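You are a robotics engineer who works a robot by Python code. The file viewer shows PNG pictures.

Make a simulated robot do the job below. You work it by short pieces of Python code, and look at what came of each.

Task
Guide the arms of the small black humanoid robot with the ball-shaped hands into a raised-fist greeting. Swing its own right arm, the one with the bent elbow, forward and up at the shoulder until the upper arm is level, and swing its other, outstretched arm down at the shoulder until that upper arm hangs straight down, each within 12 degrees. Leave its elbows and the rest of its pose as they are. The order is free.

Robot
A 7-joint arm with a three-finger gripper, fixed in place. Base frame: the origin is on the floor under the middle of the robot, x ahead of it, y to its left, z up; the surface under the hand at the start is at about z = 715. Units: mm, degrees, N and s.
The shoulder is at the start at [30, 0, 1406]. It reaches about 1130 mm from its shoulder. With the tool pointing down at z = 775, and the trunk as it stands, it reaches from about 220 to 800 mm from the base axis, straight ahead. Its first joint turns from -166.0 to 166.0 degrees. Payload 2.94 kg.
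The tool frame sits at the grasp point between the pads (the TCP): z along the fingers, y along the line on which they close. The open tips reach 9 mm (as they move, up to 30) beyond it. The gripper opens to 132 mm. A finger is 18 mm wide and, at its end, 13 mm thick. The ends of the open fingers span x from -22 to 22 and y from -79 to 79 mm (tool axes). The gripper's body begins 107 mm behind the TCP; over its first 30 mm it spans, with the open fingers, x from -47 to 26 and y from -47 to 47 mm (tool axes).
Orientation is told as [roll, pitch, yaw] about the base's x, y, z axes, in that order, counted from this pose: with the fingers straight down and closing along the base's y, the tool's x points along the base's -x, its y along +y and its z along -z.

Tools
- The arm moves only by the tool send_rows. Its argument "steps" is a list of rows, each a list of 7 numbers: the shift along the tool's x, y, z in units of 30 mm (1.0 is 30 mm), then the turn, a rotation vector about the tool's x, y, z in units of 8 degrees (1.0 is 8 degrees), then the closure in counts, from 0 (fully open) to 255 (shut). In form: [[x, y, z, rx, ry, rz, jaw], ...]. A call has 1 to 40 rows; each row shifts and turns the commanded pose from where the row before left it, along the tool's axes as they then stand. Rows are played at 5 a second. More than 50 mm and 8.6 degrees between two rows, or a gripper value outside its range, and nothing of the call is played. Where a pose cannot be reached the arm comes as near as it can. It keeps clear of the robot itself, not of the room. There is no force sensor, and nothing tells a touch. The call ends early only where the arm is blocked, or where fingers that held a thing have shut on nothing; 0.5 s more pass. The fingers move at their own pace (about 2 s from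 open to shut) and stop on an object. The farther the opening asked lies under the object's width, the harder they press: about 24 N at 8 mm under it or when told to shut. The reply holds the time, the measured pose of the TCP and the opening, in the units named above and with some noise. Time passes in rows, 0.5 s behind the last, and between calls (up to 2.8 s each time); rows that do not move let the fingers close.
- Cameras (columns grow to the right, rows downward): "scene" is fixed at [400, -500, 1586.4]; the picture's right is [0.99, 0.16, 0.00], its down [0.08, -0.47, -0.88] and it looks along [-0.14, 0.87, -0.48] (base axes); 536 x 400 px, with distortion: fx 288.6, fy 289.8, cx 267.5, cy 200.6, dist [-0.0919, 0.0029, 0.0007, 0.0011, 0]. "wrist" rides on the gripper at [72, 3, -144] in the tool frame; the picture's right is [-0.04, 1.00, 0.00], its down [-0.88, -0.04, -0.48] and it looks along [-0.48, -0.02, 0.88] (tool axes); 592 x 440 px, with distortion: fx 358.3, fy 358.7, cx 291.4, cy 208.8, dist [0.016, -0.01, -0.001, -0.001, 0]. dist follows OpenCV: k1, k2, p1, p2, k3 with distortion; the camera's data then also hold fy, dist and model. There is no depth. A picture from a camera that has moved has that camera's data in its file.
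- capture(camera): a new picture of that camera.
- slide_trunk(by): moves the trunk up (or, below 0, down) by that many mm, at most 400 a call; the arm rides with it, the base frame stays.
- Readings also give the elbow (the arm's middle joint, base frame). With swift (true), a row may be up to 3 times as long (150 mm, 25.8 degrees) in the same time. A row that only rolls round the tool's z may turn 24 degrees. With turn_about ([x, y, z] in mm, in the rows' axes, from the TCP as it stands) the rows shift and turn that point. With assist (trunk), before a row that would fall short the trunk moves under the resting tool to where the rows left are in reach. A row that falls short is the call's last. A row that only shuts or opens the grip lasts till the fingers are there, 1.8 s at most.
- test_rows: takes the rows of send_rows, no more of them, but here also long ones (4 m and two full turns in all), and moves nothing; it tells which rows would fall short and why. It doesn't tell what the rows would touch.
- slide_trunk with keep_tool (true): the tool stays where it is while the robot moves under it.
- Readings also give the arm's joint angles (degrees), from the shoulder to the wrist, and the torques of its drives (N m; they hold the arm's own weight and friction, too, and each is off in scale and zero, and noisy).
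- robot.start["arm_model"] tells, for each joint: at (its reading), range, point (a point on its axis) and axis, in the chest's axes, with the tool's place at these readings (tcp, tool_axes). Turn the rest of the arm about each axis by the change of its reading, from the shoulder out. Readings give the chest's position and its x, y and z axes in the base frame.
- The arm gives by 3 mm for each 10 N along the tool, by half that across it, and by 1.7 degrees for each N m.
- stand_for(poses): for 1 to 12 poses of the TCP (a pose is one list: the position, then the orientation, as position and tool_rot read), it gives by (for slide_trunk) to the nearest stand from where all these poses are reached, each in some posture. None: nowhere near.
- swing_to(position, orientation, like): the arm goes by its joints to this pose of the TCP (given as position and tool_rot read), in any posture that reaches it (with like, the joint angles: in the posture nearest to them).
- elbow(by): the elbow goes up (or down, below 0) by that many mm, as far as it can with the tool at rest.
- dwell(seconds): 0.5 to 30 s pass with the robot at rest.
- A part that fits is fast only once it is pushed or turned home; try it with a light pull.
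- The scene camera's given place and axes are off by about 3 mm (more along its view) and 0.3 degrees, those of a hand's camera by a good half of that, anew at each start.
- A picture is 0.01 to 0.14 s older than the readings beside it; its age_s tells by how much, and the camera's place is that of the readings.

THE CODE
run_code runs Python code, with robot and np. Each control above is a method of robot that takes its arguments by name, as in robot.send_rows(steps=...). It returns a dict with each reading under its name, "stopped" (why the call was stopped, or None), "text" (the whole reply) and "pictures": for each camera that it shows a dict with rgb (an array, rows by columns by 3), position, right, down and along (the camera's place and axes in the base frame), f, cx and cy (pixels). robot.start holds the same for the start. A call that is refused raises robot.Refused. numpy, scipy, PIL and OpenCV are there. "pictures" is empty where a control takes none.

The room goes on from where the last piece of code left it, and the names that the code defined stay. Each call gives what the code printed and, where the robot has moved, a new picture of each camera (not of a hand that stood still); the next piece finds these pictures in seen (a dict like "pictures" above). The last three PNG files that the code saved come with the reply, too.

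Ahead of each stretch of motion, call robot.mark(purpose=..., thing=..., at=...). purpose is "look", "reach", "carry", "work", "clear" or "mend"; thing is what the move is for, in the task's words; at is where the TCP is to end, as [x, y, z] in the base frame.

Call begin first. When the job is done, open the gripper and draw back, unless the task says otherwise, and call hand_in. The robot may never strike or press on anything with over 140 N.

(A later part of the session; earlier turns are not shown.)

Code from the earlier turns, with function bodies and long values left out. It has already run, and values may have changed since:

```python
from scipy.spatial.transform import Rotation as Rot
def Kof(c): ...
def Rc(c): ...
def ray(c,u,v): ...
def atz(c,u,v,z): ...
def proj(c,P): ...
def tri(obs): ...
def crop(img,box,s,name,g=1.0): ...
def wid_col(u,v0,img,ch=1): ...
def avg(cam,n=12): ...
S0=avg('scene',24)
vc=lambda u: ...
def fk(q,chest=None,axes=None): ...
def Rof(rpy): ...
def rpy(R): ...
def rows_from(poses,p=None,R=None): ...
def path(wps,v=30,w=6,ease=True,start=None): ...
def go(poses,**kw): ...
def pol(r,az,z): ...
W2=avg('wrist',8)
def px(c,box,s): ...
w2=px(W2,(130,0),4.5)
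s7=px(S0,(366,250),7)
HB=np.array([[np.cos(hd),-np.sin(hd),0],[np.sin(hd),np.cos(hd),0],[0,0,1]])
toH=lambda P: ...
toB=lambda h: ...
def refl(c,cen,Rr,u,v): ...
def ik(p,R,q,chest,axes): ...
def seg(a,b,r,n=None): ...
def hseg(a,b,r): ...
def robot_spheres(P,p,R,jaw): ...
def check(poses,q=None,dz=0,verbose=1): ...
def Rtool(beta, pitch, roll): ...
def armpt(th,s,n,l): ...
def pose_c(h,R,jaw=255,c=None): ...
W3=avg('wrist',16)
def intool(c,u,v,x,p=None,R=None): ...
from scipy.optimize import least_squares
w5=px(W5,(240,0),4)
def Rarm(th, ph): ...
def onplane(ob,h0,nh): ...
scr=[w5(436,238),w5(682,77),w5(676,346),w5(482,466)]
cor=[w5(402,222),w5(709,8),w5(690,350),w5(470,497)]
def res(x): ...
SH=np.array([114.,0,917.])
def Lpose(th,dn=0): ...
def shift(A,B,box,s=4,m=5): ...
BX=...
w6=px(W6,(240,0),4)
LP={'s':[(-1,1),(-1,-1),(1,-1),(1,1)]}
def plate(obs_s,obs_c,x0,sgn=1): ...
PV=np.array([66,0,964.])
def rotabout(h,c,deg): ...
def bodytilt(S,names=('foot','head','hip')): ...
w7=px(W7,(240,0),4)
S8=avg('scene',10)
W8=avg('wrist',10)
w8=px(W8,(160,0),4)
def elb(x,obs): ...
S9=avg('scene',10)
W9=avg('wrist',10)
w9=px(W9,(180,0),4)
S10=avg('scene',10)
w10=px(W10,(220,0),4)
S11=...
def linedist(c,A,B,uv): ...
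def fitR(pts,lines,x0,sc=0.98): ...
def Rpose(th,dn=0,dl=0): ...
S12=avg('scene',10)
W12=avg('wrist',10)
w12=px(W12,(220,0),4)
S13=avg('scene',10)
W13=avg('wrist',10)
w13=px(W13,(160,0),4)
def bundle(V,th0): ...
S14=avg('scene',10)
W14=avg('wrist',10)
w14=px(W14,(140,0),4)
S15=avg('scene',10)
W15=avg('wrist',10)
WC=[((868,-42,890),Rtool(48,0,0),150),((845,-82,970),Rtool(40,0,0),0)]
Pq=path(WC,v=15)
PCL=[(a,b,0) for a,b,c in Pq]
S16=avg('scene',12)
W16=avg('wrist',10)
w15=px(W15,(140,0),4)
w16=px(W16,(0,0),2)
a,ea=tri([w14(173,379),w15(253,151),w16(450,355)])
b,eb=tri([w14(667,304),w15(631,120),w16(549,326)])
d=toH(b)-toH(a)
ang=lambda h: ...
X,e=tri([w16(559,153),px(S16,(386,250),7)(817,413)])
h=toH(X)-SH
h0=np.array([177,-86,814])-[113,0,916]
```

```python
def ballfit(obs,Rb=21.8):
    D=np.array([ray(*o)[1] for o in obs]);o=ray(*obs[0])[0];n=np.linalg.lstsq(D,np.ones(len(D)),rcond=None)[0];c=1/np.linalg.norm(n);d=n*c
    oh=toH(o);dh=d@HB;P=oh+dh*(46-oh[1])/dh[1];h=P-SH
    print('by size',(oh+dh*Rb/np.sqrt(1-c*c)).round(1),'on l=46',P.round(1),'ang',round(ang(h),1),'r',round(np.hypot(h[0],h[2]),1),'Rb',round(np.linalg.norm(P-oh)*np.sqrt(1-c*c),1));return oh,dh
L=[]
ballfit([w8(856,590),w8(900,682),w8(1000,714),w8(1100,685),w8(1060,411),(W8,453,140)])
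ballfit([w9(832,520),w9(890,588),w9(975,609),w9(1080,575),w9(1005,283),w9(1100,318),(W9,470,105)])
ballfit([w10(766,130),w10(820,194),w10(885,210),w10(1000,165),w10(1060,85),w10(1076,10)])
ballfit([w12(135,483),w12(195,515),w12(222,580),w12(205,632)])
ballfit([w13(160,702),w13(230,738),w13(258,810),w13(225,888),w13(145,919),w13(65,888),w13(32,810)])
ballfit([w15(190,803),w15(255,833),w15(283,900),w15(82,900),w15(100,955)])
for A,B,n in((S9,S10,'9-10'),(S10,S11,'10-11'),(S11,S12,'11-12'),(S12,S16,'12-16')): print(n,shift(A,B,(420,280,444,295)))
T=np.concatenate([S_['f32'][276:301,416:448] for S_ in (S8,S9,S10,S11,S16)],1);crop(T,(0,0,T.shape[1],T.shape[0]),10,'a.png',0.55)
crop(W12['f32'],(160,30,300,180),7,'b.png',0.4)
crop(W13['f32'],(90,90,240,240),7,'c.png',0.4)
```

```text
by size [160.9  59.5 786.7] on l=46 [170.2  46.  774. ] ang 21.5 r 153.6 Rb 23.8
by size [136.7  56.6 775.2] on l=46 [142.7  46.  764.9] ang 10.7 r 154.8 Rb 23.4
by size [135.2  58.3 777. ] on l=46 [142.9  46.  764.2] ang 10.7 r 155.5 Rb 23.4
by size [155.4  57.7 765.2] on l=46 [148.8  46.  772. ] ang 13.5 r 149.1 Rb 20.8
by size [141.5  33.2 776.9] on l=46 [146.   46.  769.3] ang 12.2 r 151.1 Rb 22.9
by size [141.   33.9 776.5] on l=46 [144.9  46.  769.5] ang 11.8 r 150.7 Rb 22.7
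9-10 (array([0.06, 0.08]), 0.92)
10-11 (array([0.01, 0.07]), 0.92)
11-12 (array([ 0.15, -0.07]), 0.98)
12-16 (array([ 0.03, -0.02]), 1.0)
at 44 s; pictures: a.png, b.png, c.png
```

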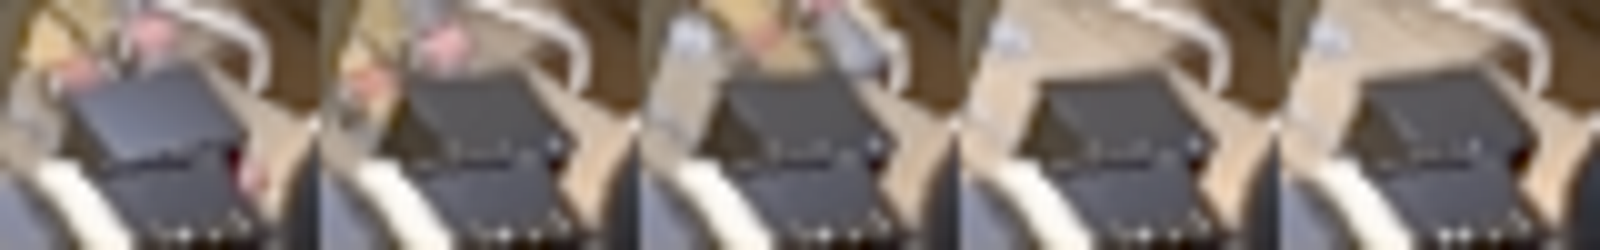

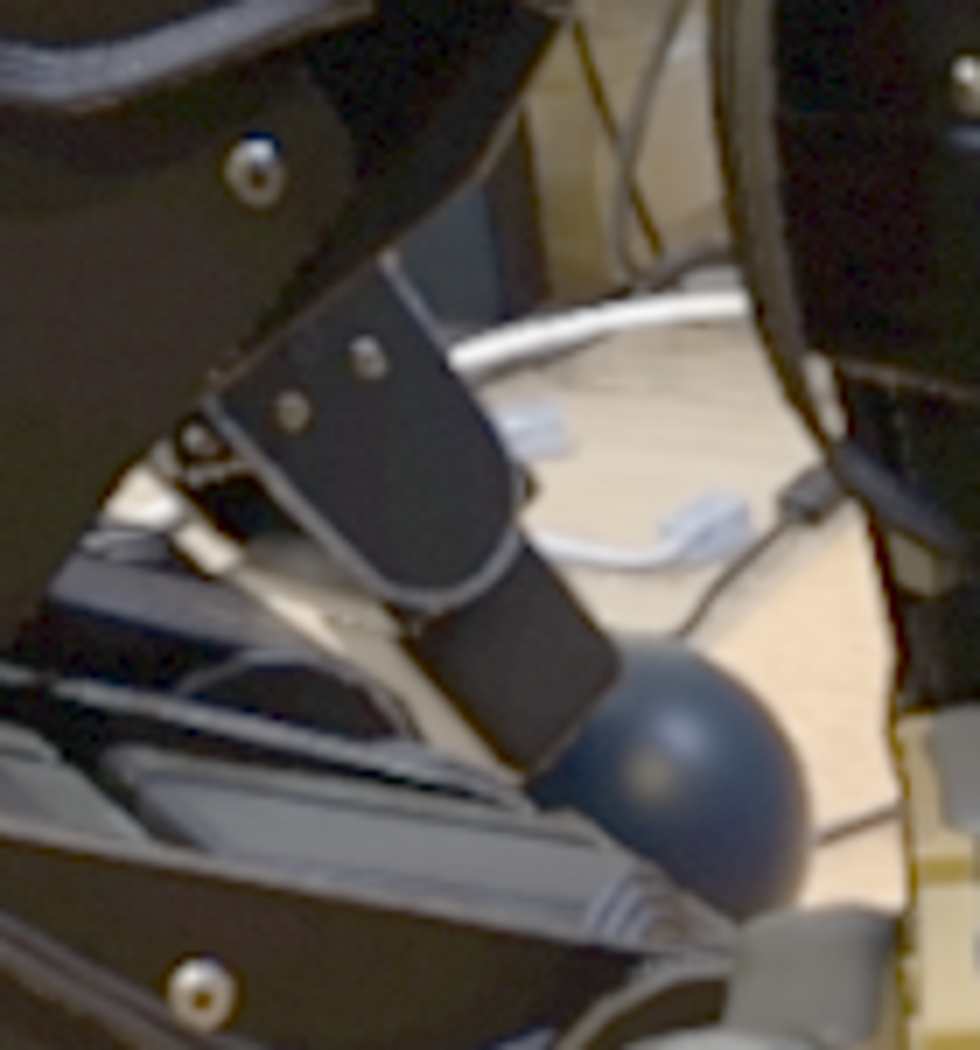

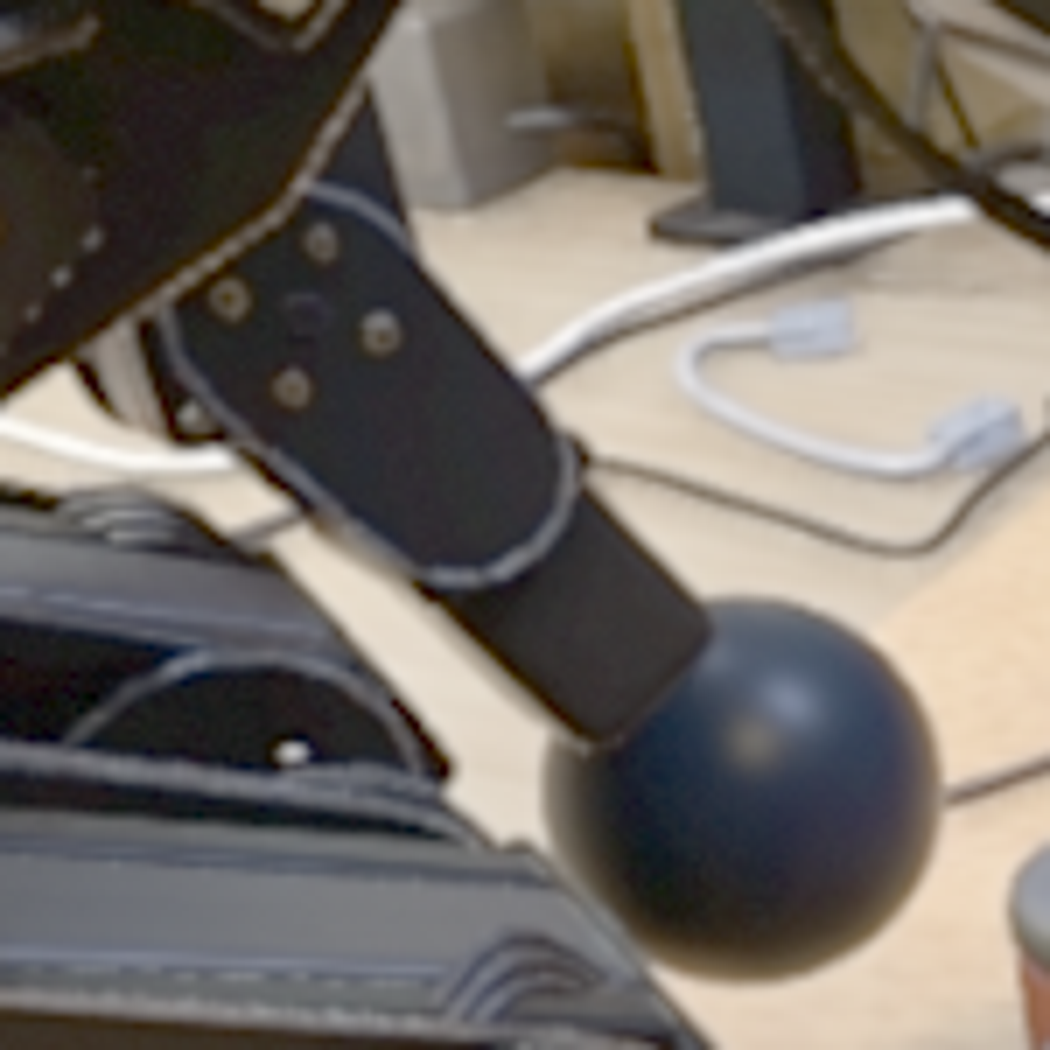

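```python
def cen(obs):
    D=np.array([ray(*o)[1] for o in obs]);o=ray(*obs[0])[0];n=np.linalg.lstsq(D,np.ones(len(D)),rcond=None)[0];return (obs[0][0],*proj(obs[0][0],o+200*n)[0])
b8=cen([w8(856,590),w8(900,682),w8(1000,714),w8(1100,685),w8(1060,411),(W8,453,140)])
b9=cen([w9(832,520),w9(890,588),w9(975,609),w9(1080,575),w9(1005,283),w9(1100,318),(W9,470,105)])
b13=cen([w13(160,702),w13(230,738),w13(258,810),w13(225,888),w13(145,919),w13(65,888),w13(32,810)])
def D_(s,c,e,**k):
    d={};[d.update({f'{n}{i}':o}) for n,l in(('s',s),('c',c),('e',e)) for i,o in enumerate(l) if o];d.update(k);return d
OB=[(0,0,D_(scr,cor,[w5(635,471),w5(620,514),w5(561,540),w5(573,497)])),(0,0,dict(ball=w2(811,926))),(0,0,dict(ball=s7(772,320))),
 (1,1.2,D_([w6(231,392),w6(527,189),w6(570,477),None],[w6(175,379),w6(552,103),w6(599,480),None],[w6(549,609),w6(535,654),w6(468,685),w6(478,641)])),
 (2,1.2,D_([w7(139,423),w7(406,167),w7(560,433),None],[w7(73,417),w7(411,82),w7(593,435),None],[w7(565,570),w7(567,613),w7(497,656),w7(495,614)])),
 (3,1.2,D_([w8(287,626),w8(308,302),w8(752,286),w8(686,559)],[w8(240,660),w8(252,243),w8(810,240),w8(720,577)],[w8(888,371),w8(939,394),w8(893,483),w8(839,463)],ball=b8)),
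 (4,1.2,D_([w9(202,679),w9(155,379),w9(621,257),w9(604,535)],[w9(160,719),w9(92,331),w9(678,196),w9(644,541)],[w9(784,312),w9(849,322),w9(812,418),w9(749,412)],ball=b9)),
 (4,1.2,D_([w10(281,315),w10(262,56),None,w10(591,165)],[w10(249,351),w10(220,30),None,w10(623,165)],[None,None,w10(773,41),w10(722,42)])),
 (4,0.1,dict(ball=b13))]
names=[f'{n}{i}' for n in 'sce' for i in range(4)]+['ball']
X0=[[45+a*25,b*15,84-a*5] for a,b in LP['s']]+[[45+a*31,b*18,84-a*6] for a,b in LP['s']]+[[90,-6,76],[100,-2,74],[97,8,74],[87,4,76],[146,40,46]]
def res(x,rigid=True):
    c=np.array([x[0],0,x[1]]);X=dict(zip(names,x[8:].reshape(-1,3)));out=[];E=np.mean([X[f'e{i}'] for i in range(4)],0)
    for i,bt,v in OB:
        R=Rarm(x[2+i],0)
        for k,o in v.items():
            a=X[k]
            if i>=3 and k[0] in 'eb': a=E+Rot.from_euler('z',x[7],degrees=True).apply(a-E)
            out+=list(proj(o[0],toB(rotabout(c+R@a,PV,bt)))[0]-o[1:])
    out+=[3*(X['s0'][1]+X['s1'][1]-X['s2'][1]-X['s3'][1]),x[7]*(30 if rigid else 0.01),(x[0]-114)*.2,(x[1]-917)*.2]
    return out
for rg in (True,False):
    f=least_squares(res,np.r_[114,917,68,66,55,9,-1,0,np.ravel(X0)],args=(rg,));X=dict(zip(names,f.x[8:].reshape(-1,3)))
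    d=X['s2']+X['s3']-X['s0']-X['s1']
    print(f.x[:8],'max',np.abs(f.fun).max().round(1),'rms',f.fun.std().round(2),'roll',np.degrees(np.arctan2(d[2],d[0])).round(1));print({k:v.round(1).tolist() for k,v in X.items()})
```

```text
[109.08 917.04  68.64  67.52  56.22  10.27  -0.7   -0.  ] max 3.2 rms 1.06 roll -12.3
{'s0': [19.4, 15.3, 96.0], 's1': [19.3, -12.2, 96.0], 's2': [64.3, -12.3, 86.2], 's3': [64.4, 15.4, 86.1], 'c0': [15.1, 18.4, 95.9], 'c1': [15.1, -15.9, 95.2], 'c2': [71.5, -15.9, 83.0], 'c3': [70.0, 17.9, 84.8], 'e0': [82.7, -4.7, 86.1], 'e1': [91.8, -1.8, 84.4], 'e2': [88.7, 7.5, 85.0], 'e3': [79.7, 4.6, 86.8], 'ball': [149.1, 39.1, 46.9]}
[109.22 917.05  68.56  67.5   56.22  10.33  -0.61  -4.15] max 3.2 rms 1.04 roll -12.4
{'s0': [19.4, 15.2, 95.8], 's1': [19.3, -12.3, 95.9], 's2': [64.5, -12.4, 85.9], 's3': [64.6, 15.3, 85.8], 'c0': [15.2, 18.3, 95.7], 'c1': [15.1, -16.0, 95.0], 'c2': [71.7, -16.0, 82.7], 'c3': [70.2, 17.9, 84.5], 'e0': [83.7, -4.9, 85.4], 'e1': [91.8, -1.8, 84.4], 'e2': [88.4, 7.5, 85.1], 'e3': [80.1, 4.4, 86.2], 'ball': [146.1, 43.1, 47.0]}
at 44 s; pictures: none, as the robot has not moved
```

Request:
hand_in()

```text
Handed in.
```

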